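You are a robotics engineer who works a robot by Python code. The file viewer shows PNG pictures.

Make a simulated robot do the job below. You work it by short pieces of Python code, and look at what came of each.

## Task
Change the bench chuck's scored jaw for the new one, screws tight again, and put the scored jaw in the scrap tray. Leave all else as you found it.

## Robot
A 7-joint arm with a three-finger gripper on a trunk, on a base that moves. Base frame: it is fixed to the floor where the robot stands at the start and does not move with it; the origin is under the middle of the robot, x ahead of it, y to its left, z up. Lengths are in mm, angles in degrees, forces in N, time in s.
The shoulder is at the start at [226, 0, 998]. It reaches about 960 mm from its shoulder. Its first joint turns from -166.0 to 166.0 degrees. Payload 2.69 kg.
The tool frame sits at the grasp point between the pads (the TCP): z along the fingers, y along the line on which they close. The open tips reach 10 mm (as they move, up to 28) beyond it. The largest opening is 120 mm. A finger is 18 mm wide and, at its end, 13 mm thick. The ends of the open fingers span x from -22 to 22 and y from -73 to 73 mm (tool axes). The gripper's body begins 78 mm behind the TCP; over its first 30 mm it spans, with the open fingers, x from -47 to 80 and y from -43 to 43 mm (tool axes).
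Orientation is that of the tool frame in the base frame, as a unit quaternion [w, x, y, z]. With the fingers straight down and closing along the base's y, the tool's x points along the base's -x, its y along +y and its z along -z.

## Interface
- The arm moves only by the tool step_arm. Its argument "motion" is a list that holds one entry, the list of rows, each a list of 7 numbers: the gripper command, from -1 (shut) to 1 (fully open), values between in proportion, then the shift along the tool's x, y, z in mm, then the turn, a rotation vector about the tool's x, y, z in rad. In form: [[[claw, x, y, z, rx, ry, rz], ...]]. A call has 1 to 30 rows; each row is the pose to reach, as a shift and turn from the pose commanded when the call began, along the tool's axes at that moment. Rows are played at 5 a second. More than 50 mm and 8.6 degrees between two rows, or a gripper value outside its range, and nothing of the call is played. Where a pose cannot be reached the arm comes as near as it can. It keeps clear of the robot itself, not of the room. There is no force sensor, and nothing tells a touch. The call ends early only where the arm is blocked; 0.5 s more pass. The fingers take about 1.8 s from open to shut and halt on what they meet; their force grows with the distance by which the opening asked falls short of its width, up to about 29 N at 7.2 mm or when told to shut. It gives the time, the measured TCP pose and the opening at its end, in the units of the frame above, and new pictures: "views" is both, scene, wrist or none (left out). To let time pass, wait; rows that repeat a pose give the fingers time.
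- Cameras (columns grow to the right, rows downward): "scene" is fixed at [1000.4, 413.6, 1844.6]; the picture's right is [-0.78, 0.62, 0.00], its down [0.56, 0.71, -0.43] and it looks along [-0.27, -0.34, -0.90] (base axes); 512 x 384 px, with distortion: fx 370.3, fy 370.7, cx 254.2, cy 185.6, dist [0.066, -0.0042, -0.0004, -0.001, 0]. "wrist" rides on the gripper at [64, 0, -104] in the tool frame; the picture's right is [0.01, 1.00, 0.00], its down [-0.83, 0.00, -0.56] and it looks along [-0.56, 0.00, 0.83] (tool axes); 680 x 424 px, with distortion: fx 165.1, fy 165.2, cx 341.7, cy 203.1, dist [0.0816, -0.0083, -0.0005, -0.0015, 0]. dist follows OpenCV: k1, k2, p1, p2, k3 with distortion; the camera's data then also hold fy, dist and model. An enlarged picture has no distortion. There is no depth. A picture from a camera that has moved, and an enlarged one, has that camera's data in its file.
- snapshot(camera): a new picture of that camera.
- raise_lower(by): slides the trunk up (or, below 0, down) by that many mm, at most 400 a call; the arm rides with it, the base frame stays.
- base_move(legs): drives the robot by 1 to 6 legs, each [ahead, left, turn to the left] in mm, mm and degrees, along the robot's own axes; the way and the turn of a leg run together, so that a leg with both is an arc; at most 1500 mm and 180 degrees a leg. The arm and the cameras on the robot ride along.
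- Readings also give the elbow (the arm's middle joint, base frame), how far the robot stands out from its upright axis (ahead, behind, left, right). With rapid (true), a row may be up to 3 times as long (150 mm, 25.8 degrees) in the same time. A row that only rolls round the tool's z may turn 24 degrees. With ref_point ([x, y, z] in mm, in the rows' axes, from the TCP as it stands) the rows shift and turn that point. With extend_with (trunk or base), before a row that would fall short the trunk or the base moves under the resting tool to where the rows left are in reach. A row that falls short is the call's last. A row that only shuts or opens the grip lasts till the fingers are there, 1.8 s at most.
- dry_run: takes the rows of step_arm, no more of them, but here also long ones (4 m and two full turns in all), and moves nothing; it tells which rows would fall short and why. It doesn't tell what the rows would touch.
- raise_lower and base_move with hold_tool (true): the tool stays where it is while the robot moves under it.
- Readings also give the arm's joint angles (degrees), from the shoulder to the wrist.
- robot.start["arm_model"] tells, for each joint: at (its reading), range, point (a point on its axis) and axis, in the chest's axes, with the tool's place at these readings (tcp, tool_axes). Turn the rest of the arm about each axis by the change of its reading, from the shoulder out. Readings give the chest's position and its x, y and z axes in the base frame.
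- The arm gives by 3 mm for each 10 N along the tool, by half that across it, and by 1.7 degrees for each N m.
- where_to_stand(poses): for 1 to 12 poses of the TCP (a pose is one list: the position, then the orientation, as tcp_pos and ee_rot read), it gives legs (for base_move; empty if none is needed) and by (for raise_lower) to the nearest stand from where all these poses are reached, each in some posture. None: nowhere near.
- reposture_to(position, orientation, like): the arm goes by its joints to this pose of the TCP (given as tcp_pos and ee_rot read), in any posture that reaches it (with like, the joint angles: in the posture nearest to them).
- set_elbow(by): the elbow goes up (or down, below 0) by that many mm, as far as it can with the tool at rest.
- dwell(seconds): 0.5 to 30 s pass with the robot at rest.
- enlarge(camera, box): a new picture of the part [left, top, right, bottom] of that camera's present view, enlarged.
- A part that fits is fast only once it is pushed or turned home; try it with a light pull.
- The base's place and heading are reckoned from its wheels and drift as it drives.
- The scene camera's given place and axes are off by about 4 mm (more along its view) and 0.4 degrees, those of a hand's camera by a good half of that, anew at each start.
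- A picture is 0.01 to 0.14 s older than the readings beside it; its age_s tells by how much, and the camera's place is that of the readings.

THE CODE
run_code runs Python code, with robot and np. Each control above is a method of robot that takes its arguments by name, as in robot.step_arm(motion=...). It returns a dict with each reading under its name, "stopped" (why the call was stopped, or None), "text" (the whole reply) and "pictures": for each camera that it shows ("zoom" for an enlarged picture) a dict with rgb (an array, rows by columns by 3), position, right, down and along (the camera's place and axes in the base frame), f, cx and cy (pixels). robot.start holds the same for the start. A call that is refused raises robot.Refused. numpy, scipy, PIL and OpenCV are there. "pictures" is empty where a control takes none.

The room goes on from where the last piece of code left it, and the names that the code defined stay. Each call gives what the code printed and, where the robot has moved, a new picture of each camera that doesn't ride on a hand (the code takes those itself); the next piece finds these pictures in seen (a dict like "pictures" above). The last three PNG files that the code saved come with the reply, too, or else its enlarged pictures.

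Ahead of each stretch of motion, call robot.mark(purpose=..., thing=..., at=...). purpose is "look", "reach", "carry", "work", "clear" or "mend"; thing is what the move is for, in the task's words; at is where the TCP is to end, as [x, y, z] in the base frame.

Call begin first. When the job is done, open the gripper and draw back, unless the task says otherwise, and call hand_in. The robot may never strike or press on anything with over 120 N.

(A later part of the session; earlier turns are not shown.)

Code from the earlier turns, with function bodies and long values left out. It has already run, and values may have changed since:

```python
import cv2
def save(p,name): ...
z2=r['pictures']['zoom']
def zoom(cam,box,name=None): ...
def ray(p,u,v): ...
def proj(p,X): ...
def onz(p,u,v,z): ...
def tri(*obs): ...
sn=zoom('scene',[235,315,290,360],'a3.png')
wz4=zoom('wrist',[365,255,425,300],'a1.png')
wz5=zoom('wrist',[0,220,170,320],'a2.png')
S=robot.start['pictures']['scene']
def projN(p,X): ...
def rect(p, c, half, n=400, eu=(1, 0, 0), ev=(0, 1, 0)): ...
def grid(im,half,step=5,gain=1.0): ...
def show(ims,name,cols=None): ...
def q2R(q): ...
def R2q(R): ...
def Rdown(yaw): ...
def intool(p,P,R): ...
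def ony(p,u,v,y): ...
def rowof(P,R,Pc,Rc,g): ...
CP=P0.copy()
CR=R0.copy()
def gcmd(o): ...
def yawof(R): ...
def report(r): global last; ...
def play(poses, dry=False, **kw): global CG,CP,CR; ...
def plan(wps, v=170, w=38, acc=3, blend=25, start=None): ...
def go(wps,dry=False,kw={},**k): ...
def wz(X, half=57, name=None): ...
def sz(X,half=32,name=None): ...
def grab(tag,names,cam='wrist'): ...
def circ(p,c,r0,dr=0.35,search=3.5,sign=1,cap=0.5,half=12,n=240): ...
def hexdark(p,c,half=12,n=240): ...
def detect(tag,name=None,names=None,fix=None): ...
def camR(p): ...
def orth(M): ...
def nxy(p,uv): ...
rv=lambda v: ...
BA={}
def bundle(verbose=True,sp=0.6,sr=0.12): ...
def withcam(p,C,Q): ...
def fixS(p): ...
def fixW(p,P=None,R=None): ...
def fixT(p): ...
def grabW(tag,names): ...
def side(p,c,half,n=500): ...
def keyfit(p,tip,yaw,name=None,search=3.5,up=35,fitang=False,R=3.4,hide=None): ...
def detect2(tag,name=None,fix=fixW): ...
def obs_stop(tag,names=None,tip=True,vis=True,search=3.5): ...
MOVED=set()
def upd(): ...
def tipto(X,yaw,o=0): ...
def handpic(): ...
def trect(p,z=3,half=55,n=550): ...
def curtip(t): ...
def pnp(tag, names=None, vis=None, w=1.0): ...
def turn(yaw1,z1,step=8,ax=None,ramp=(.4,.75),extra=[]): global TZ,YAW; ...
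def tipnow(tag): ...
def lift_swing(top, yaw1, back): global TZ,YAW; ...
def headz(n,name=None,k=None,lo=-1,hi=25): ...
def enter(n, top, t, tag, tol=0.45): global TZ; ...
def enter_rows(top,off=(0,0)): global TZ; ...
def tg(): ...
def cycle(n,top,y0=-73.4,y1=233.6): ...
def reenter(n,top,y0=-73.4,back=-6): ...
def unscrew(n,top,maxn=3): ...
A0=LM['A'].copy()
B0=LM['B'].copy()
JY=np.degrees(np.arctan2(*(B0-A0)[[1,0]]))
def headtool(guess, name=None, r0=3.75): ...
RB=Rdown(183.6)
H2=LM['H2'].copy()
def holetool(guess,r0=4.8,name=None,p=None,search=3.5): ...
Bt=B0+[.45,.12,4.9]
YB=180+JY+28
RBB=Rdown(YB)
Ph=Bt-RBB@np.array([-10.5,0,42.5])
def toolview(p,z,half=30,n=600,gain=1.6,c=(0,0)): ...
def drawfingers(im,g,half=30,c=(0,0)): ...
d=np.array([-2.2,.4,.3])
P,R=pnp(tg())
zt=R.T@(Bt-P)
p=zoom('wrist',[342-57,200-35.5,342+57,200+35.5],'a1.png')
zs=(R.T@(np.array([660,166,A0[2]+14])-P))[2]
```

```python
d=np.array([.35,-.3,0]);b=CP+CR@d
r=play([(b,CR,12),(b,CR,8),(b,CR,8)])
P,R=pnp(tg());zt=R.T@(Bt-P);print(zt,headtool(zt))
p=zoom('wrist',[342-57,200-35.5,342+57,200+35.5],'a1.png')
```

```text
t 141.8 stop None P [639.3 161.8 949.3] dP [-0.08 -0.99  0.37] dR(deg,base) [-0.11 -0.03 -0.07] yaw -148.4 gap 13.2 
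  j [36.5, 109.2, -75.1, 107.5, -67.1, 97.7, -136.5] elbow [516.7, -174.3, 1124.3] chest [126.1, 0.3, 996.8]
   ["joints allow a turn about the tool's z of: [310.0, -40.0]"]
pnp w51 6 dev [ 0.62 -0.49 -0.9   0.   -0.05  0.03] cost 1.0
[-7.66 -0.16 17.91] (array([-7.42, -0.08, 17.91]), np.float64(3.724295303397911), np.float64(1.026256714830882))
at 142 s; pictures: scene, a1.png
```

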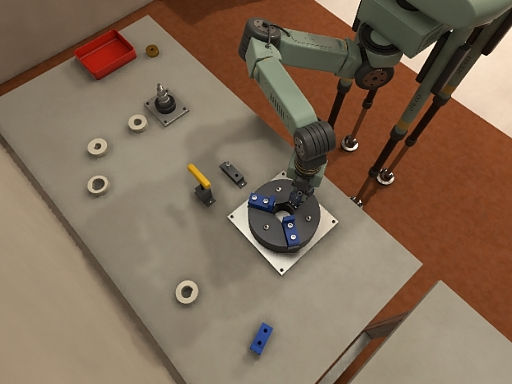

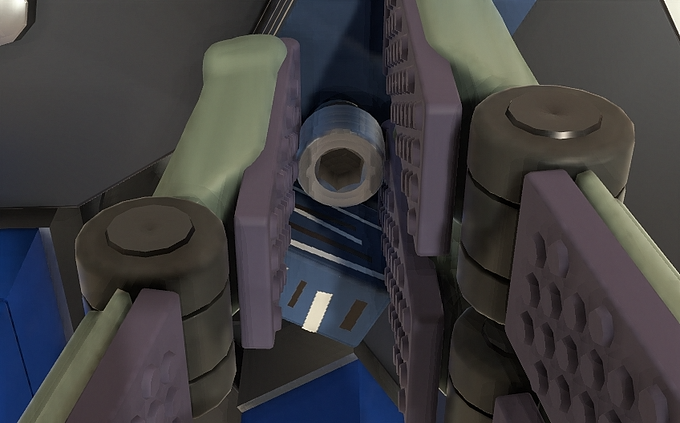

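```python
robot.mark(purpose='carry',thing='inner screw to the screw block',at=[715,-21,878])
PBgrip=CP.copy()
r=go([(CP+[0,0,20],CR,8)],v=35,acc=1)
P,R=pnp(tg());print(headtool([-7.42,-.08,17.9]))
p=zoom('wrist',[342-57,185-35.5,342+57,185+35.5],'a1.png')
ks=sz(B0,32,'a2.png')
```

```text
t 142.9 stop None P [638.9 160.9 969.8] dP [-0.48 -1.89  0.87] dR(deg,base) [ 0.03 -0.11 -0.32] yaw -148.7 gap 13.2 
  j [36.3, 110.5, -73.4, 105.9, -65.6, 99.3, -136.9] elbow [514.6, -170.4, 1134.1] chest [126.2, 0.3, 996.8]
   ["joints allow a turn about the tool's z of: [310.0, -40.0]"]
pnp w52 7 dev [ 0.48 -0.68 -1.48 -0.05 -0.15 -0.04] cost 1.0
(array([-7.45, -0.25, 17.9 ]), np.float64(3.5978596206732805), np.float64(1.1416535404808485))
at 143 s; pictures: scene, a1.png, a2.png
```

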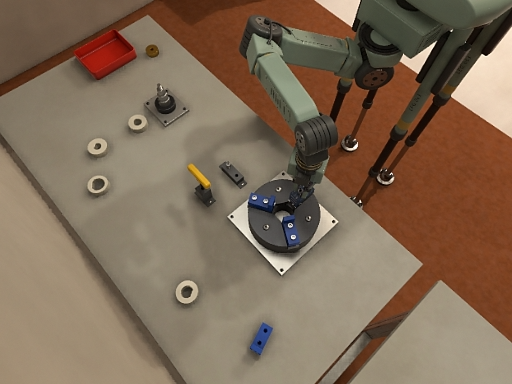

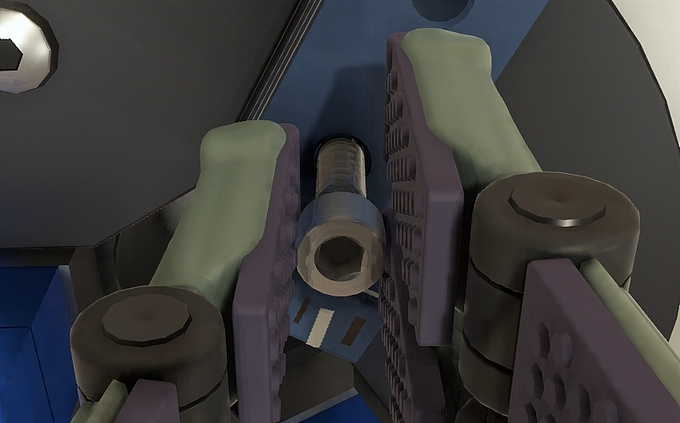

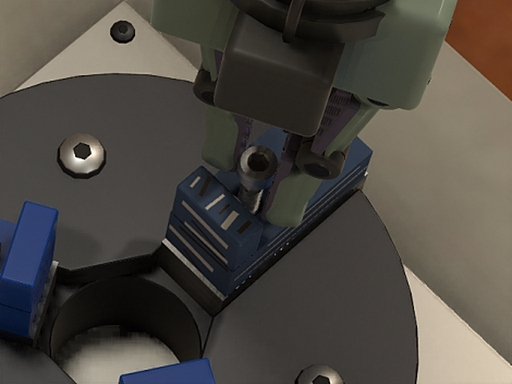

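```python
STB=np.array([-7.45,-.2,59.]);MOVED.add('H1')
Ph=H2+[0,0,4]-RB@STB
r=go([(CP+[0,0,24],CR,8),(CP+[0,0,42],CR,8),([688,30,985],Rdown(192),8),(Ph+[0,0,28],RB,8),(Ph,RB,8)],v=140,acc=3,blend=15)
P,R=pnp(tg());print('hole in tool',R.T@(H2-P));print(headtool([-7.42,-.08,17.9]))
p=zoom('wrist',[342-57,170-35.5,342+57,170+35.5],'a1.png')
zh=(CR.T@(H2-CP))[2]
show([toolview(p,zh,15,500,2,c=(-7.5,0)),grid(rect(fixT(p),[-7.45,0,45],30,500,(0,1,0),(0,0,-1)),30,5,1.8)],'a2.png')
```

```text
t 146.0 stop None P [716.3 -24.2 906.1] dP [ 1.06 -3.05  1.03] dR(deg,base) [-0.33 -0.35 -0.16] yaw -176.6 gap 13.2 
  j [55.3, 103.5, -79.7, 101.6, -75.0, 97.1, -135.0] elbow [452.8, -264.6, 1087.3] chest [126.2, 0.8, 999.7]
   ["joints allow a turn about the tool's z of: [310.0, -40.0]"]
pnp w53 1 dev [ 1.56 -1.88 -2.05 -0.13 -0.05 -0.05] cost 0.6
hole in tool [-5.96  1.92 60.95]
(array([-7.52, -0.13, 17.9 ]), np.float64(3.651459879457531), np.float64(1.1571764594511798))
at 146 s; pictures: scene, a1.png, a2.png
```

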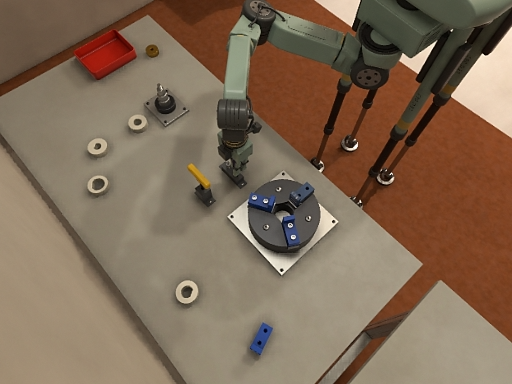

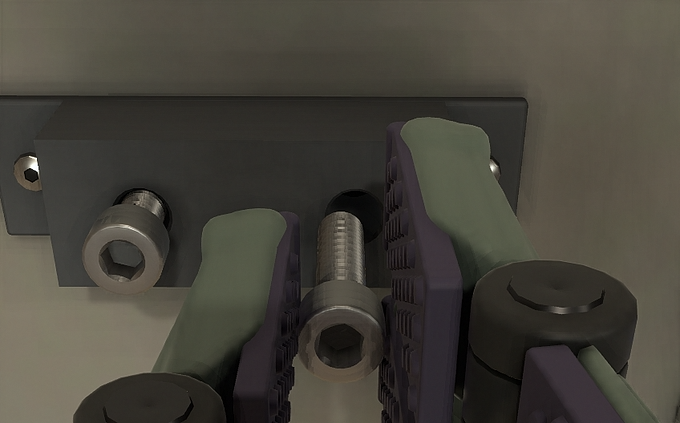

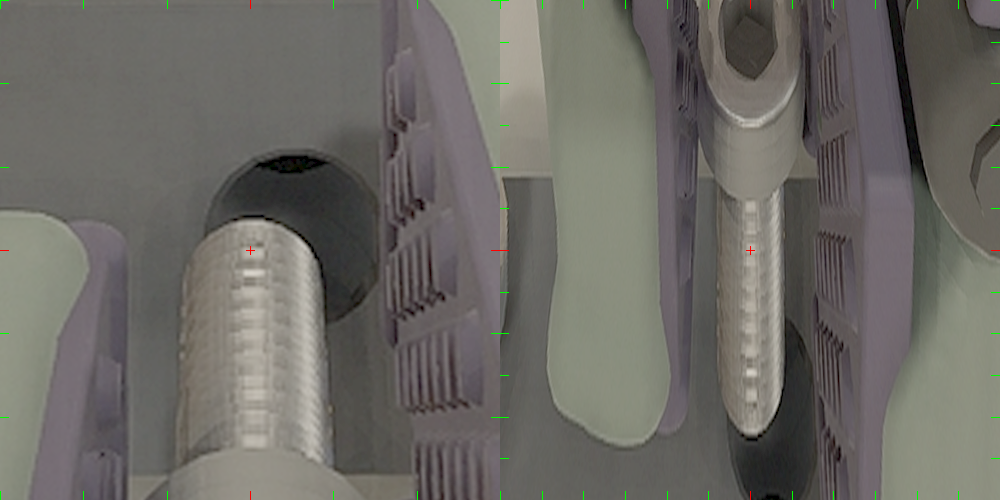

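```python
d=np.array([.3,1.5,3.2])
r=play([(CP+CR@(d*.6),CR,8),(CP+CR@d,CR,8)])
p=zoom('wrist',[342-57,170-35.5,342+57,170+35.5])
zh=(CR.T@(H2-CP))[2];print(zh)
show([toolview(p,zh,10,500,2,c=(-7.5,0))],'a2.png')
```

```text
t 146.7 stop None P [714.8 -21.2 903.9] dP [-0.04 -1.52  2.03] dR(deg,base) [-0.34 -0.24 -0.16] yaw -176.6 gap 13.2 
  j [55.1, 103.3, -80.0, 101.8, -75.2, 96.9, -134.6] elbow [452.3, -265.3, 1085.0] chest [126.2, 0.8, 999.7]
   ["joints allow a turn about the tool's z of: [310.0, -40.0]"]
59.799999999999955
at 147 s; pictures: scene, a2.png
```

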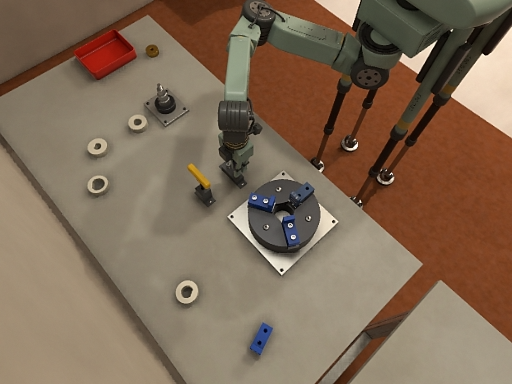

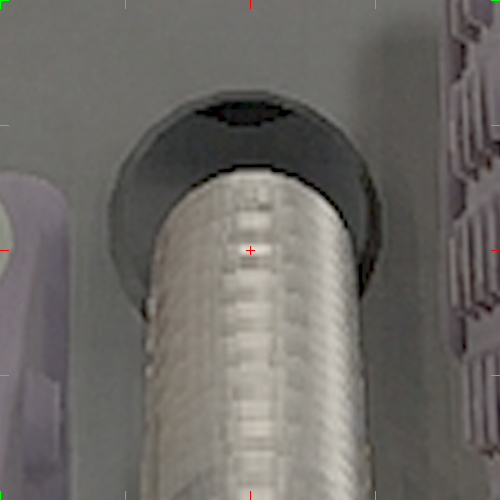

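```python
b=CP+CR@np.array([.7,-.3,0])
r=play([(b-[0,0,z],CR,8) for z in(.8,2.3,5,10,15,19,21.5,22.8)])
print(headtool([-7.42,-.08,17.9]))
p=zoom('wrist',[342-57,180-35.5,342+57,180+35.5],'a1.png')
```

```text
t 148.4 stop None P [715.9 -19.8 882.4] dP [1.74 0.22 3.33] dR(deg,base) [-0.44 -0.47 -0.16] yaw -176.6 gap 13.2 
  j [55.3, 101.7, -81.8, 103.2, -77.1, 95.1, -134.1] elbow [451.3, -268.2, 1075.4] chest [125.9, 0.8, 999.8]
   ["joints allow a turn about the tool's z of: [310.0, -40.0]"]
(array([-7.46, -0.09, 17.9 ]), np.float64(3.7129596782293985), np.float64(1.1549513152045263))
at 148 s; pictures: scene, a1.png
```

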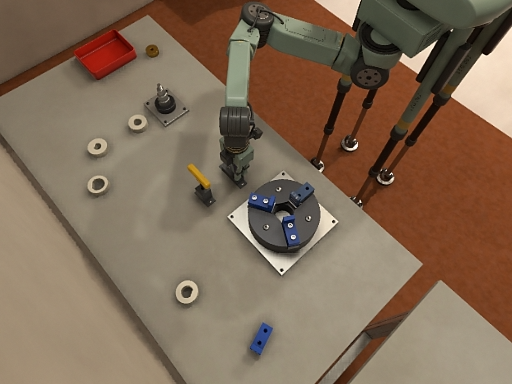

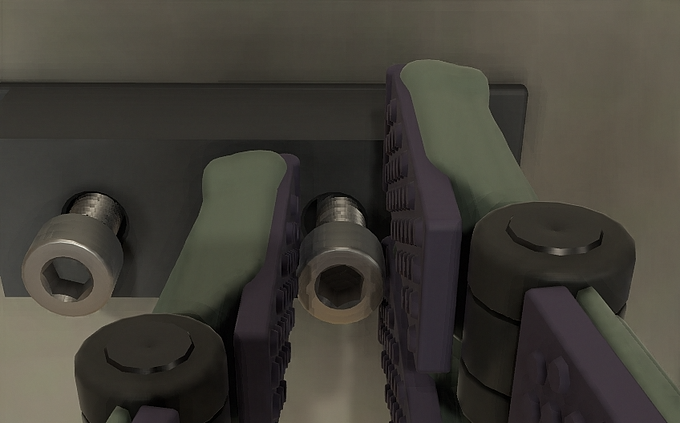

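```python
robot.mark(purpose='clear',thing='inner screw in the screw block',at=[714,-20,915])
PB_rel=CP.copy()
r=play([(CP,CR,21)])
ex=np.array([np.cos(np.radians(JY)),np.sin(np.radians(JY)),0]);ey=np.array([-ex[1],ex[0],0])
ZJ=A0[2]-8   # top of the jaw's body
JG=A0+ex*24;JG[2]=ZJ-17+28;RJ=Rdown(180+JY)
MOVED.add('H2')
r=go([(CP+[0,0,30],CR,21)],v=120,acc=1)
robot.mark(purpose='reach',thing='scored jaw',at=[float(x) for x in JG])
r=go([([700,10,975],RJ,30),(JG+[2,-10,52],RJ,46),(JG+[0,0,42],RJ,46)],v=160,acc=2,blend=15)
P,R=pnp(tg(),vis='a3.png');print('grip point in tool',R.T@(JG-P))
p=zoom('wrist',[342-75,180-47,342+75,180+47],'a1.png')
show([grid(rect(fixW(p,P,R),[JG[0],JG[1],ZJ],45,630,ex,ey),45,5,1.6)],'a2.png')
```

```text
t 149.2 stop None P [714.5 -21.2 879.8] dP [ 0.34 -1.18  0.73] dR(deg,base) [ 0.11  0.12 -0.28] yaw -176.7 gap 20.7 
  j [55.3, 101.5, -81.8, 103.2, -76.9, 95.1, -134.1] elbow [454.0, -267.7, 1076.3] chest [126.2, 0.8, 999.6]
   ["joints allow a turn about the tool's z of: [310.0, -40.0]"]
t 150.2 stop None P [715.3 -21.  909.7] dP [ 1.14 -0.98  0.63] dR(deg,base) [ 0.11  0.12 -0.28] yaw -176.7 gap 20.7 
  j [55.1, 103.5, -79.4, 101.4, -74.5, 97.4, -134.8] elbow [453.3, -266.4, 1086.5] chest [126.2, 0.8, 999.7]
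   ["joints allow a turn about the tool's z of: [310.0, -40.0]"]
t 153.0 stop None P [638.1 165.8 971.5] dP [0.03 0.24 1.31] dR(deg,base) [-0.34 -0.01 -0.32] yaw -176.7 gap 45.6 
  j [36.8, 114.1, -75.8, 105.9, -63.0, 96.2, -109.8] elbow [506.9, -167.9, 1153.1] chest [126.2, 0.8, 999.9]
   ["joints allow a turn about the tool's z of: [280.0, -70.0]"]
pnp w54 3 dev [ 0.03  0.07 -0.89 -0.37 -0.08 -0.28] cost 0.5
grip point in tool [ 0.08  0.2  41.11]
at 153 s; pictures: scene, a3.png, a1.png, a2.png
```

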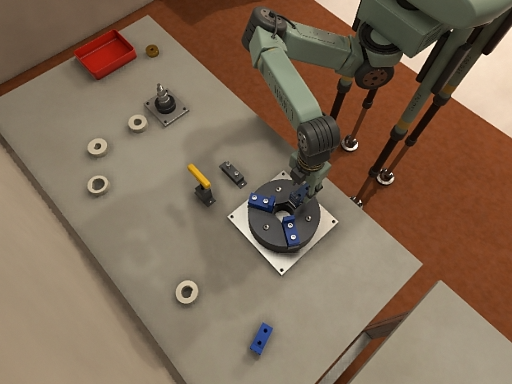

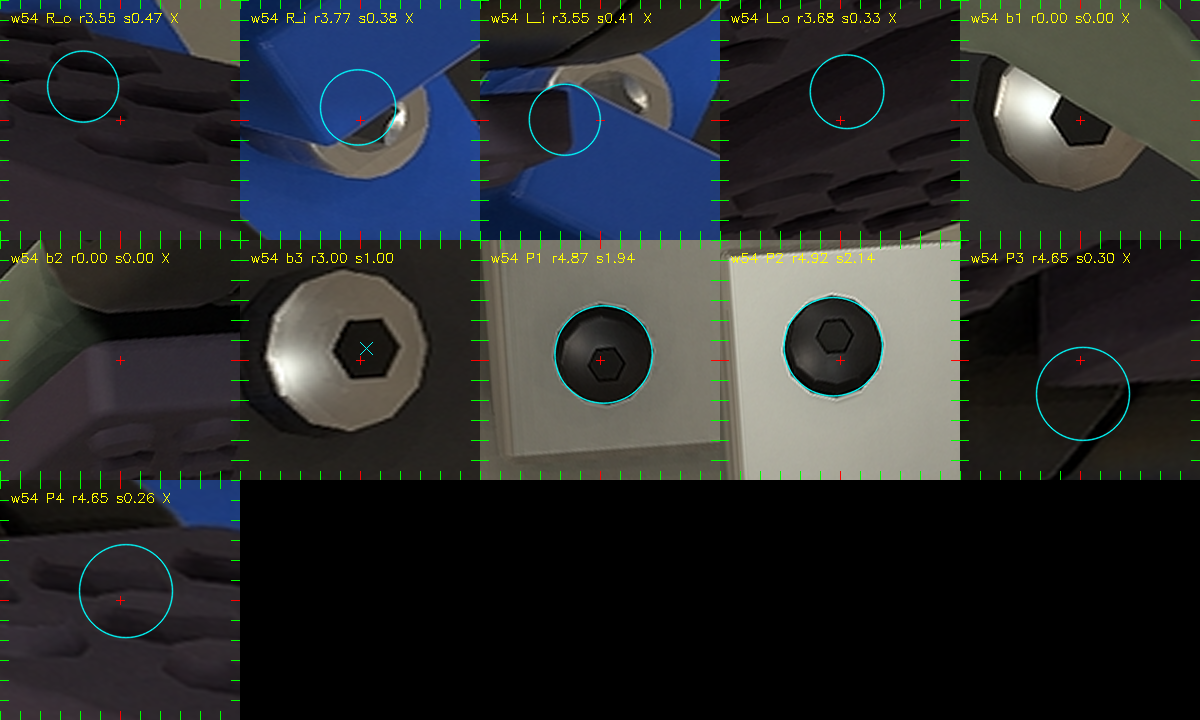

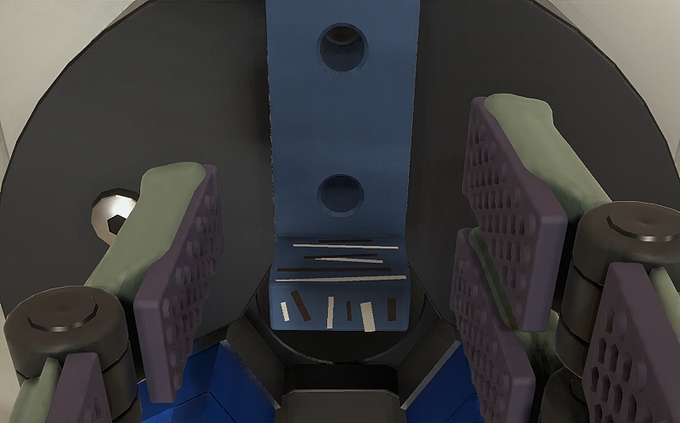

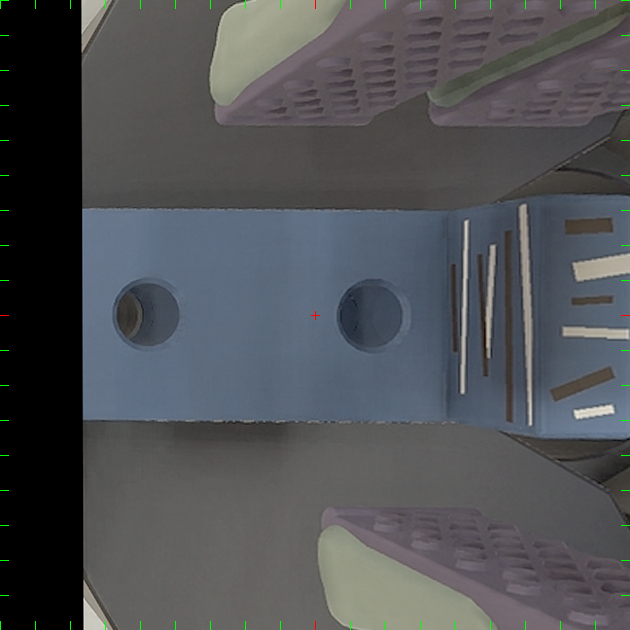

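```python
r=go([(JG+[0,0,.5],RJ,38)],v=80,acc=1)
r=play([(CP,CR,0)])
Pj,Rj=pnp(tg(),vis='a3.png')
oldpic=zoom('wrist',[342-75,170-47,342+75,170+47],'a1.png')
zj=(Rj.T@(np.array([JG[0],JG[1],ZJ])-Pj))[2];print(zj)
show([toolview(oldpic,zj,45,630)],'a2.png')
print('holes in tool',Rj.T@(A0-[0,0,8]-Pj),Rj.T@(B0-[0,0,8]-Pj))
```

```text
t 154.6 stop None P [638.1 165.  930.7] dP [ 0.03 -0.56  2.01] dR(deg,base) [-0.34 -0.13  0.03] yaw -176.3 gap 38.5 
  j [36.9, 111.3, -79.1, 109.4, -66.7, 92.8, -108.7] elbow [511.7, -172.0, 1134.6] chest [126.2, 0.8, 999.9]
   ["joints allow a turn about the tool's z of: [280.0, -70.0]"]
t 155.4 stop None P [638.1 164.8 930.8] dP [ 0.03 -0.76  2.11] dR(deg,base) [-0.34 -0.24  0.03] yaw -176.3 gap 29.9 
  j [36.9, 111.3, -79.1, 109.4, -66.7, 92.8, -108.7] elbow [511.7, -172.0, 1134.6] chest [126.2, 0.7, 999.9]
   ["joints allow a turn about the tool's z of: [280.0, -70.0]"]
pnp w55 3 dev [-0.16  0.56 -0.21 -0.34 -0.36  0.11] cost 0.6
11.295662354212267
holes in tool [23.94 -0.45 11.15] [-8.17 -0.52 11.3 ]
at 155 s; pictures: scene, a3.png, a1.png, a2.png
```

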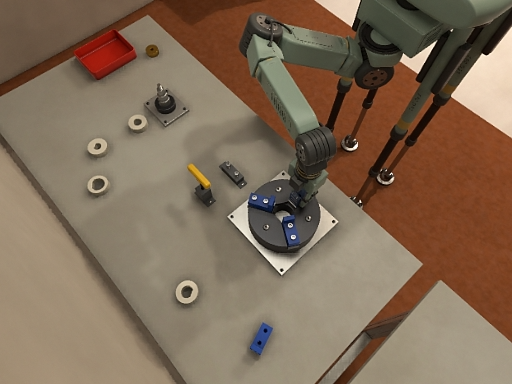

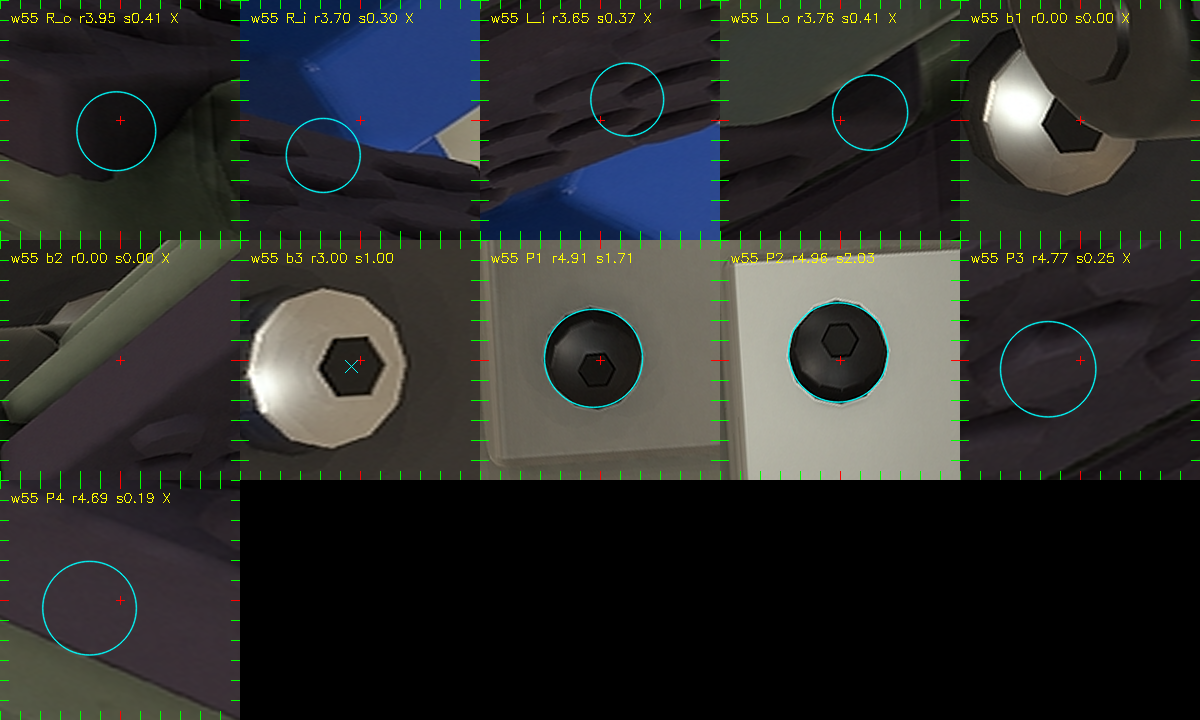

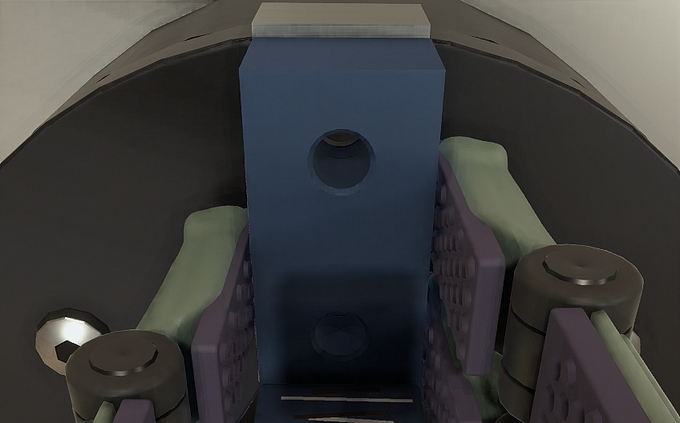

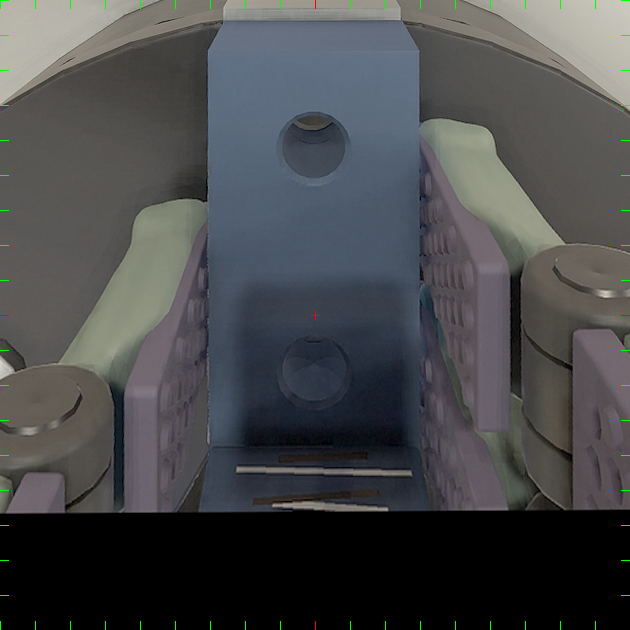

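```python
z2f=fixS(z2);w5f=withcam(wz5,*BA['cam']['w0'])
print('arbor top',tri((z2f,338,218),(w5f,215,256)),'arbor screw',tri((z2f,413,289),(w5f,298,58)))
print('tray foot',tri((z2f,163,207),(w5f,219,207)),'tray rim',tri((z2f,152,187),(w5f,150,259)))
ZT=817.0
print('nut',onz(z2f,320,113,ZT+16))
st_=sz([790,-692,840],40,'a1.png');stf=fixS(st_)
snf=fixS(sz([950,380,839],32));w4f=withcam(wz4,*BA['cam']['w0'])
print('new jaw hole',tri((fixS(sn),282,132),(w4f,313,251)))
N1=circ(snf,onz(fixS(sn),282,132,839.1),5.4,.3)[0];N2=circ(snf,onz(fixS(sn),228,237,839.1),5.4,.3)[0];print(N1,N2,np.linalg.norm(N2-N1),np.degrees(np.arctan2(*(N2-N1)[[1,0]])))
show([grid(rect(stf,[790,-692,z],110,550),110,10) for z in(820,855)],'a2.png')
for uv in [(150,15),(421,264)]: print(onz(fixS(S),*uv,ZT))
def Rtilt(yaw,tilt):
    # fingers lean toward the tool's -x (away from the hand camera's side)
    return Rdown(yaw)@rv([0,-tilt,0])
off=np.array([170,-135,0.])
NY=np.degrees(np.arctan2(*(N2-N1)[[1,0]]));en=(N2-N1)/np.linalg.norm(N2-N1)
for nm,ps in dict(tray=[([760,-692,930],Rdown(176)),([760,-692,855],Rdown(176))],
   new0=[(N1+en*24+[0,0,60],Rtilt(180+NY,0)),(N1+en*24+[0,0,11],Rtilt(180+NY,0))],
   new15=[(N1+en*17+[0,0,60],Rtilt(180+NY,15)),(N1+en*17+[0,0,12],Rtilt(180+NY,15))],
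   key=[([614,164,1085],Rdown(183)),([614,164,1085],Rdown(30)),([614,164,1075],Rdown(-60)),([646,166,1075],Rdown(-60))],
   blk=[([725,-59,930],RB),([725,-59,878],RB)],
   keystand=[([834,-33,1050],Rdown(93)),([834,-33,966],Rdown(93))]).items():
    print(nm,end=': ');play([(np.array(P,float)-off,R,0) for P,R in ps],dry=True)
```

```text
arbor top (array([ 746.1, -379.4,  934.6]), [0.2, 0.2]) arbor screw (array([ 690.8, -346.8,  849.3]), [27.6, 27.6])
tray foot (array([ 866.9, -621.8,  817.7]), [1.0, 1.0]) tray rim (array([ 867.3, -616.4,  858. ]), [0.0, 0.0])
nut [ 648.01 -619.69  833.  ]
new jaw hole (array([928.5, 371.6, 838.3]), [0.1, 0.1])
[928.98 371.5  839.1 ] [958.67 383.8  839.1 ] 32.13208845405236 22.502837617347115
[ 557.95 -784.58  817.  ]
[481.95 503.01 817.  ]
tray: would fall short: row 1, 2 (row 1: joint 6, 7 at its end (1 is at the shoulder); short by 198.0 mm and 2.0 degrees; another posture of the arm reaches the last pose; with extend_with the robot looks for a place from which the rows are in reach)
new0: would fall short: row 1, 2 (row 1: the arm is stretched; short by 51.0 mm and 2.0 degrees; no clear posture reaches the last pose from here; it does with the base 71.0 mm ahead and 71.0 to the left; it does with the tool turned by [28.0, -12.0, 0.0] degrees about the base axes; with extend_with the robot looks for a place from which the rows are in reach)
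new15: every row is in reach
key: would fall short: row 3, 4 (row 3: joint 6, 7 at its end (1 is at the shoulder); short by 2.0 mm and 11.0 degrees; another posture of the arm reaches the last pose; with extend_with the robot looks for a place from which the rows are in reach)
blk: every row is in reach
keystand: every row is in reach
at 155 s; pictures: scene, a1.png, a2.png
```

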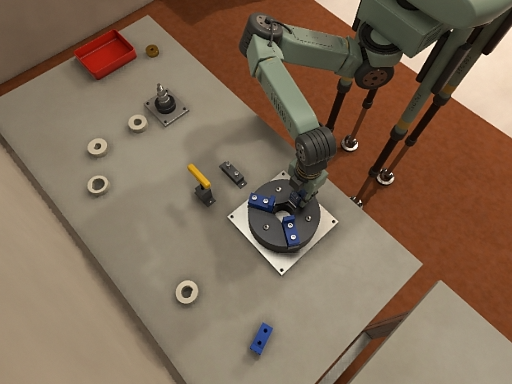

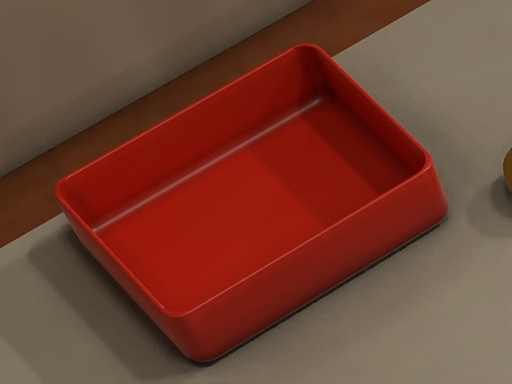

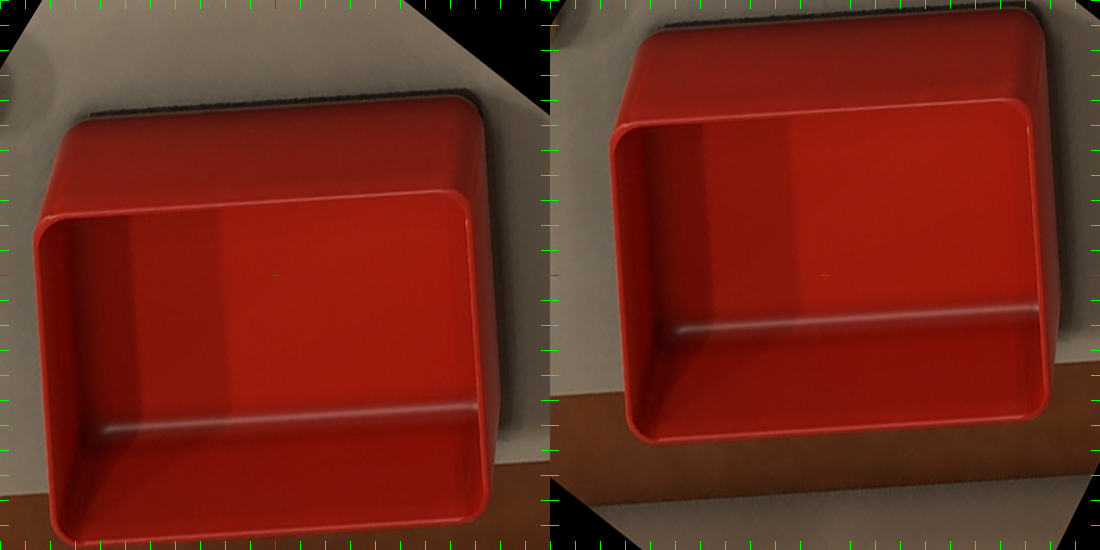

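```python
for off in ([170,-135,0.],[170,-150,0.]):
  off=np.array(off);print(off)
  for nm,ps in dict(tray=[([680,-200,1010],Rdown(150)),([770,-686,930],Rdown(105)),([770,-686,853],Rdown(105))],
   new15=[(N1+en*17+[0,0,80],Rtilt(180+NY,15)),(N1+en*17+[0,0,12],Rtilt(180+NY,15))],
   new12=[(N1+en*17+[0,0,80],Rtilt(180+NY,12)),(N1+en*17+[0,0,12],Rtilt(180+NY,12))],
   seat15=[(A0+ex*17+[0,0,50],Rtilt(180+JY,15)),(A0+ex*17+[0,0,3],Rtilt(180+JY,15))],
   keyA=[([614,164,1080],Rdown(y)) for y in(183,230,270,200,120,40,-20,-35)],
   keyB=[([646,166,1080],Rdown(y)) for y in(183,230,270,200,120,40,-20,-35)],
   over=[([646,166,1105],Rdown(183))],
   scr=[([640,163,980],RBB),([640,163,948],RBB)]).items():
    print(' ',nm,end=': ');play([(np.array(P,float)-off,R,0) for P,R in ps],dry=True)
```

```text
[ 170. -135.    0.]
  tray: every row is in reach
  new15: every row is in reach
  new12: every row is in reach
  seat15: every row is in reach
  keyA: would fall short: row 7, 8 (row 7: joint 6, 7 at its end (1 is at the shoulder); short by 1.0 mm and 51.0 degrees; another posture of the arm reaches the last pose; with extend_with the robot looks for a place from which the rows are in reach)
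  keyB: would fall short: row 7, 8 (row 7: joint 6, 7 at its end (1 is at the shoulder); short by 1.0 mm and 57.0 degrees; another posture of the arm reaches the last pose; with extend_with the robot looks for a place from which the rows are in reach)
  over: every row is in reach
  scr: every row is in reach
[ 170. -150.    0.]
  tray: every row is in reach
  new15: every row is in reach
  new12: would fall short: row 1, 2 (row 1: the arm is stretched; short by 11.0 mm and 1.0 degrees; another posture of the arm reaches the last pose; with extend_with the robot looks for a place from which the rows are in reach)
  seat15: every row is in reach
  keyA: would fall short: row 7, 8 (row 7: joint 6, 7 at its end (1 is at the shoulder); short by 1.0 mm and 51.0 degrees; another posture of the arm reaches the last pose; with extend_with the robot looks for a place from which the rows are in reach)
  keyB: would fall short: row 7, 8 (row 7: joint 6, 7 at its end (1 is at the shoulder); short by 1.0 mm and 57.0 degrees; another posture of the arm reaches the last pose; with extend_with the robot looks for a place from which the rows are in reach)
  over: every row is in reach
  scr: every row is in reach
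at 155 s; pictures: scene
```

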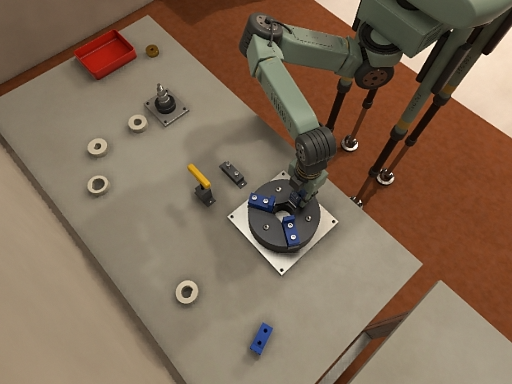

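```python
robot.mark(purpose='carry',thing='scored jaw to the scrap tray',at=[770,-686,853])
r=go([(CP+[0,0,8],CR,0)],v=30,acc=1)
p=zoom('wrist',[342-75,170-47,342+75,170+47],'a1.png')
print(r['finger_gap'])
```

```text
t 156.3 stop None P [639.7 165.6 937.5] dP [1.63 0.04 0.81] dR(deg,base) [-0.23 -0.12  0.03] yaw -176.3 gap 29.9 
  j [36.8, 111.7, -78.6, 108.5, -66.2, 93.4, -109.1] elbow [513.2, -173.2, 1138.0] chest [126.3, 0.8, 999.9]
   ["joints allow a turn about the tool's z of: [280.0, -70.0]"]
29.9
at 156 s; pictures: scene, a1.png
```

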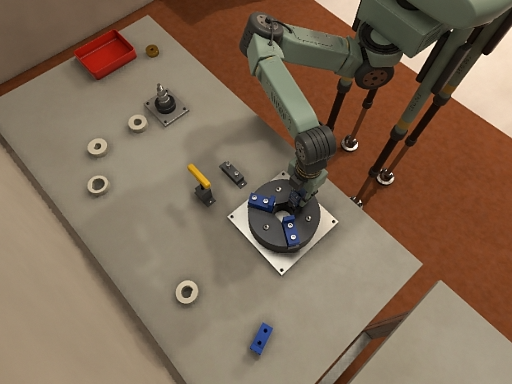

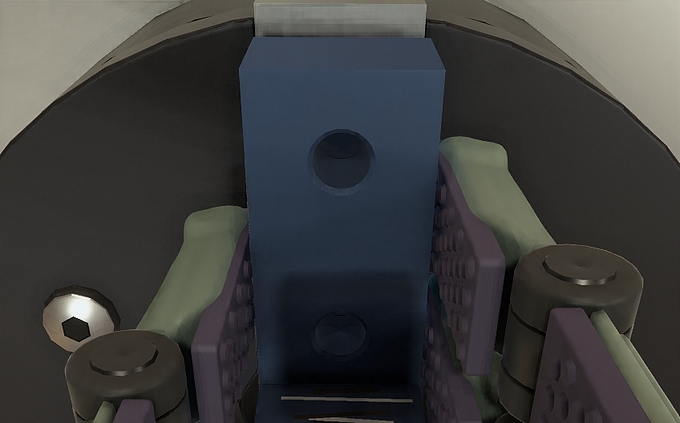

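```python
r=go([(CP+[0,0,45],CR,0),([634,120,1022],Rdown(175),0),([625,50,1030],Rdown(160),0)],v=170,acc=2)
P,R=pnp(tg(),vis='a3.png');Pm,Rm=P,R
seatw=wz([635,165,895],57,'a1.png');seats=sz([635,165,895],32,'a2.png')
```

```text
t 158.4 stop None P [ 626.5   48.8 1030.9] dP [ 1.5 -1.2  0.9] dR(deg,base) [ 0.07 -0.25 -0.15] yaw 159.9 gap 29.9 
  j [54.2, 114.3, -65.0, 107.1, -58.6, 104.1, -97.5] elbow [440.7, -243.6, 1159.6] chest [126.3, 0.8, 999.9]
   ["joints allow a turn about the tool's z of: [270.0, -80.0]"]
pnp w56 6 dev [ 2.46  0.03 -0.01  0.08 -0.29 -0.1 ] cost 0.7
at 158 s; pictures: scene, a3.png, a1.png, a2.png
```

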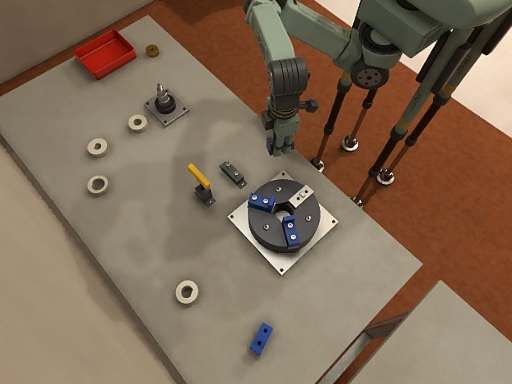

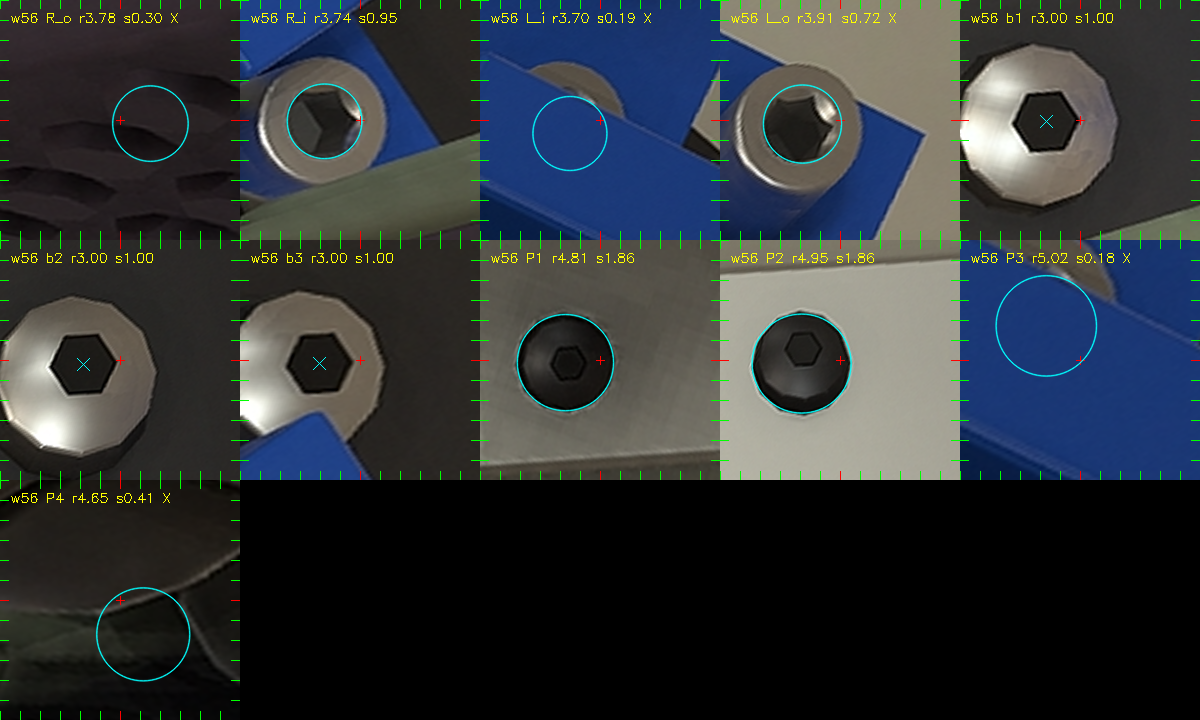

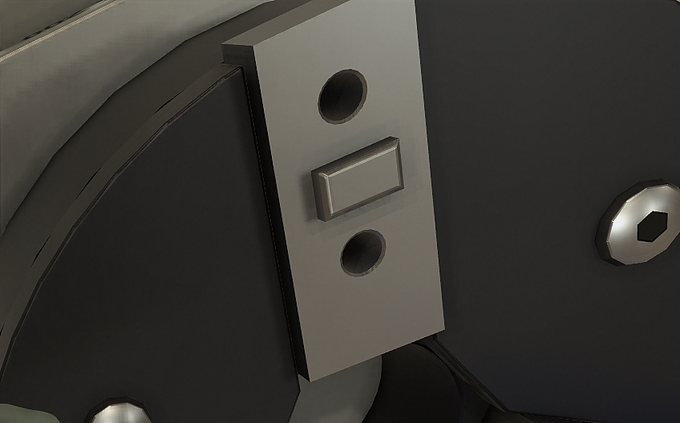

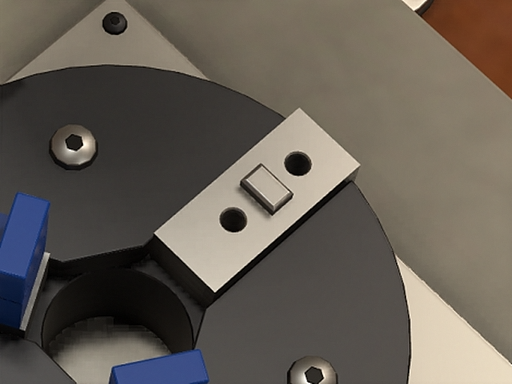

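```python
cS=A0+ex*16;cS[2]=ZJ-22
show([grid(rect(p,cS+[0,0,dz],45,540,ex,ey),45,5) for dz in(0,3) for p in(fixW(seatw,Pm,Rm),fixS(seats))],'a1.png',2)
r=robot.base_move(legs=[[165,-135,0]])
print(r['text'])
```

```text
time_s: 160.3
tcp_pos: [792.9, -88.6, 1031.2]
ee_rot: [0.002, 0.176, 0.984, 0.001]
finger_gap: 29.9
joint angles: [54.2, 114.3, -65.0, 107.1, -58.7, 104.1, -97.6]
elbow: [604.6, -379.4, 1160.3]
trunk travel left (down, up): [-575.0, 38.0]
robot x, y, heading: [159.8, -137.0, 0.2]
stands out: [677.0, 306.0, 306.0, 309.0]
chest position: [292.2, -137.3, 997.2]
chest axes: [[1.0, -0.0021, -0.0004], [0.0021, 1.0, 0.0001], [0.0004, -0.0001, 1.0]]
at 160 s; pictures: scene, a1.png
```

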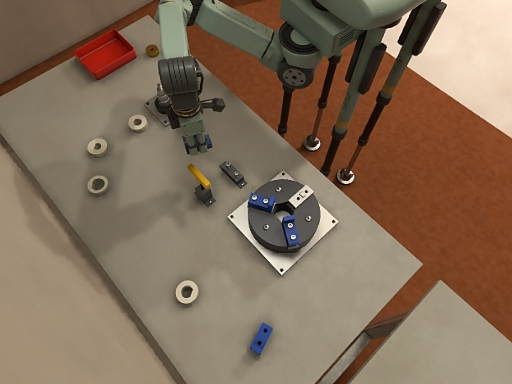

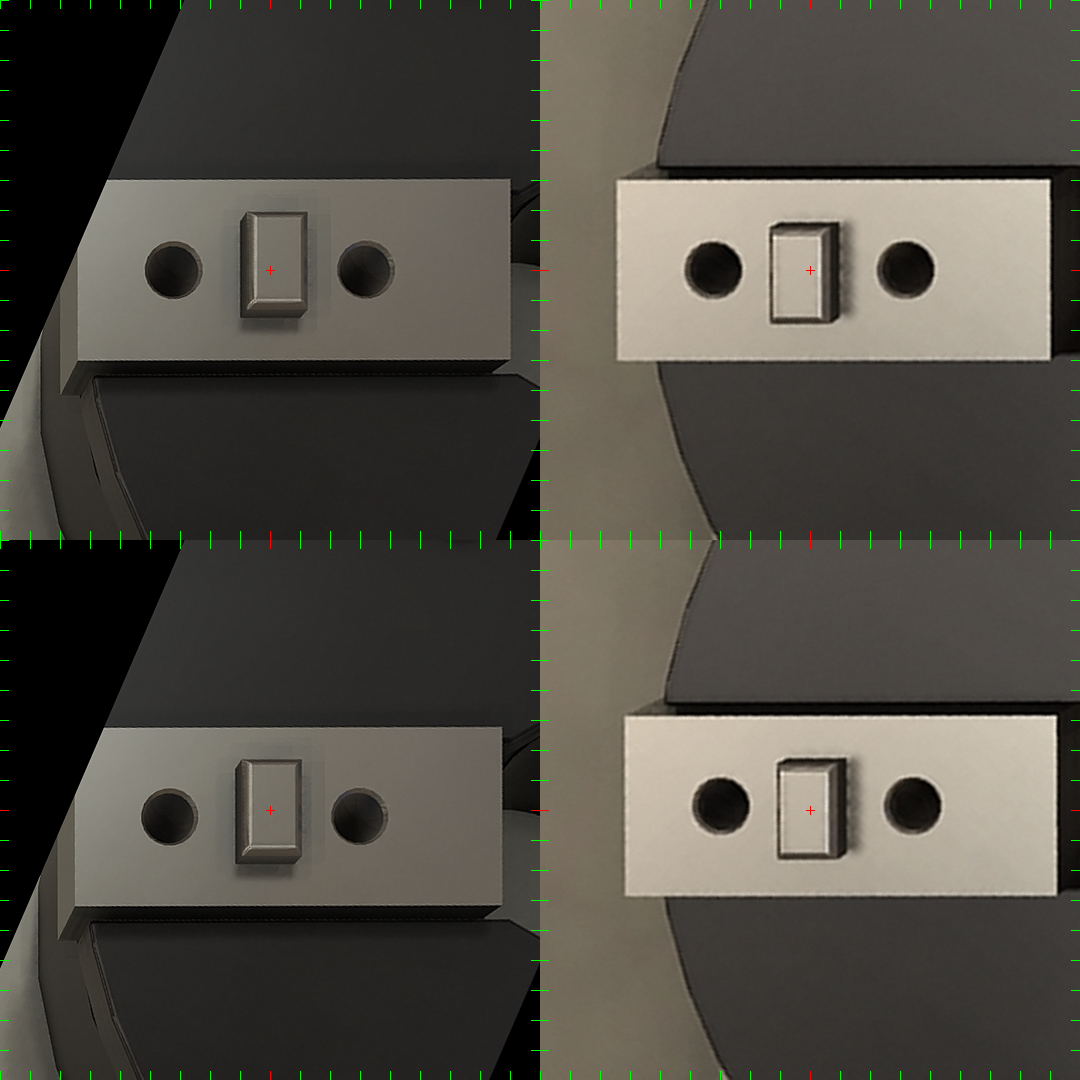

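```python
Rz=rv([0,0,0.12]);c_old=np.array([126.2,0.3,0]);c_new=np.array([292.2,-137.3,0])
CP=c_new+Rz@(CP-c_old);CR=Rz@CR;print(CP,yawof(CR))
report(r)
P,R=pnp(tg(),vis='a3.png',w=3)
w=robot.snapshot(camera='wrist')['pictures']['wrist'];save(w,'a1.png')
```

```text
[ 790.89  -86.56 1030.  ] 160.11999999999998
t 160.3 stop None P [ 792.9  -88.6 1031.2] dP [ 2.01 -2.04  1.2 ] dR(deg,base) [ 0.07 -0.25 -0.4 ] yaw 159.7 gap 29.9 
  j [54.2, 114.3, -65.0, 107.1, -58.7, 104.1, -97.6] elbow [604.6, -379.4, 1160.3] chest [292.2, -137.3, 997.2]
pnp w57 0 dev [0. 0. 0. 0. 0. 0.] cost 0.0
at 160 s; pictures: a3.png, a1.png
```

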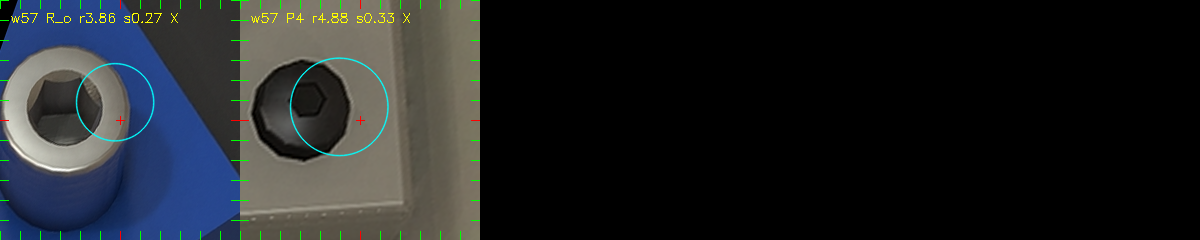

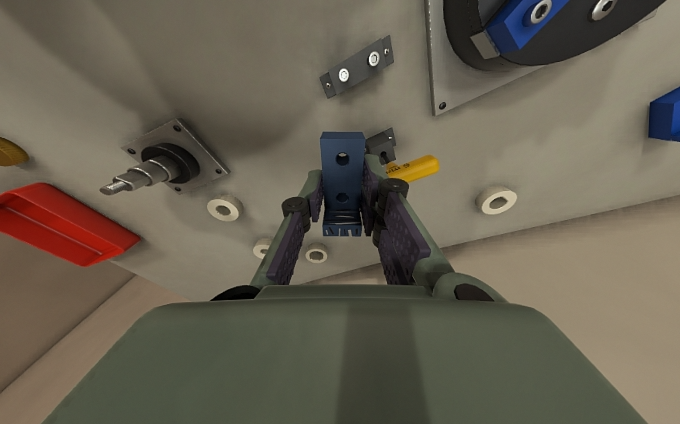

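```python
CP=CP+[2.4,-1.2,0]
RT=Rdown(93.6)
ps=plan([([785,-470,1022],Rdown(112),0),([772,-670,960],Rdown(95),0),([772,-684,905],RT,0)],v=215,acc=3,blend=40)
play(ps,dry=True)
r=play(ps)
w=robot.snapshot(camera='wrist')['pictures']['wrist']
p=zoom('wrist',[342-140,160-87,342+140,160+87],'a1.png')
show([grid(rect(fixW(p),[790,-686,z],110,550),110,10) for z in(820,858)],'a2.png')
```

```text
every row is in reach
t 164.7 stop None P [ 769.3 -683.8  904.4] dP [-2.7  0.2 -0.6] dR(deg,base) [ 0.09 -0.24 -0.36] yaw 93.2 gap 29.9 
  j [81.5, 101.1, -85.2, 51.4, -84.1, 100.5, -122.5] elbow [477.0, -480.7, 1068.8] chest [292.3, -137.6, 996.9]
   ["joints allow a turn about the tool's z of: [290.0, -50.0]"]
at 165 s; pictures: scene, a1.png, a2.png
```

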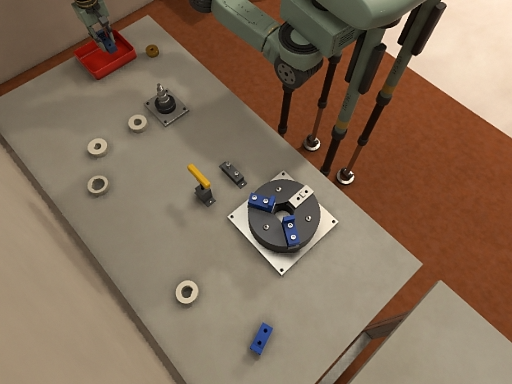

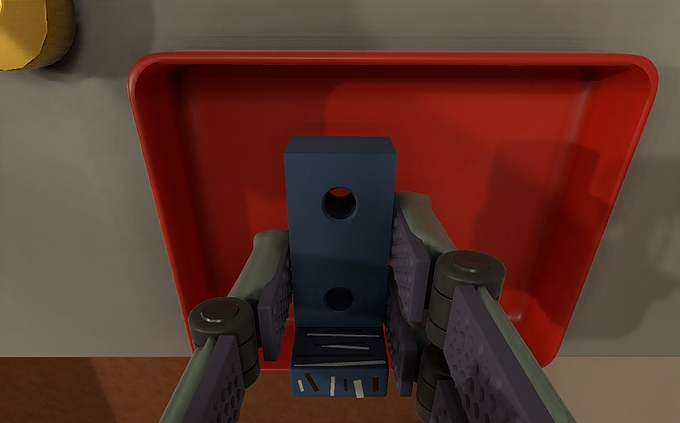

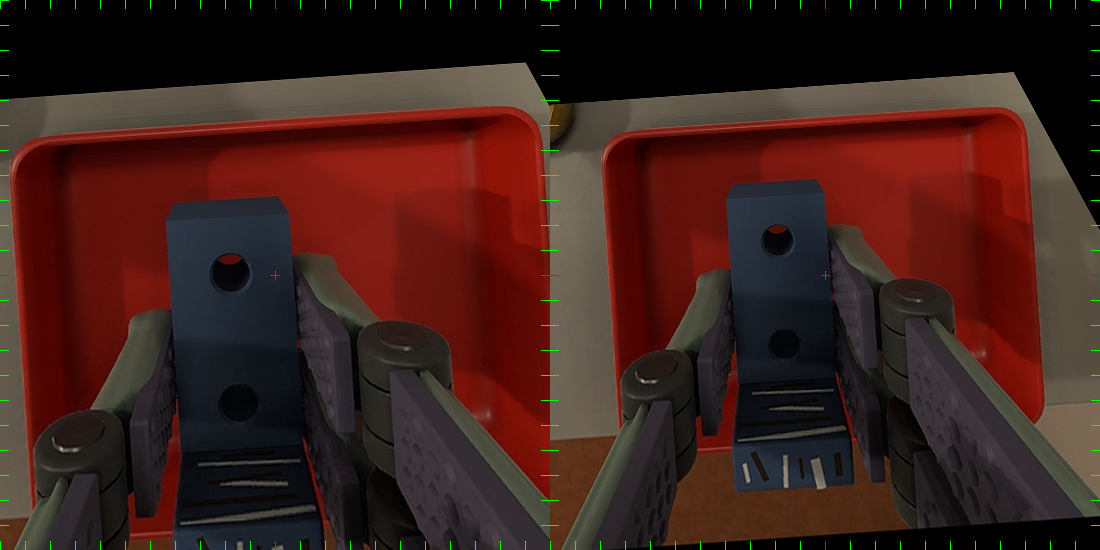

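```python
r=go([([772,-686,853.3],RT,0)],v=80,acc=2)
p=zoom('wrist',[342-140,160-87,342+140,160+87],'a1.png')
robot.mark(purpose='clear',thing='scored jaw in the scrap tray',at=[772,-686,930])
r=play([(CP,CR,46)])
p=zoom('wrist',[342-140,160-87,342+140,160+87],'a2.png')
```

```text
t 166.0 stop None P [ 770.4 -687.2  856.1] dP [-1.6 -1.2  2.8] dR(deg,base) [ 0.09 -0.24 -0.36] yaw 93.2 gap 29.9 
  j [82.8, 97.4, -86.9, 54.2, -85.7, 96.7, -121.5] elbow [470.4, -486.0, 1043.1] chest [292.3, -137.6, 997.0]
   ["joints allow a turn about the tool's z of: [290.0, -50.0]"]
t 166.8 stop None P [ 770.1 -687.1  854.5] dP [-1.9 -1.1  1.2] dR(deg,base) [-0.07 -0.25 -0.28] yaw 93.3 gap 45.8 
  j [82.9, 97.3, -87.0, 54.5, -85.8, 96.5, -121.4] elbow [471.5, -485.8, 1044.0] chest [292.3, -137.6, 996.9]
   ["joints allow a turn about the tool's z of: [290.0, -50.0]"]
at 167 s; pictures: scene, a1.png, a2.png
```

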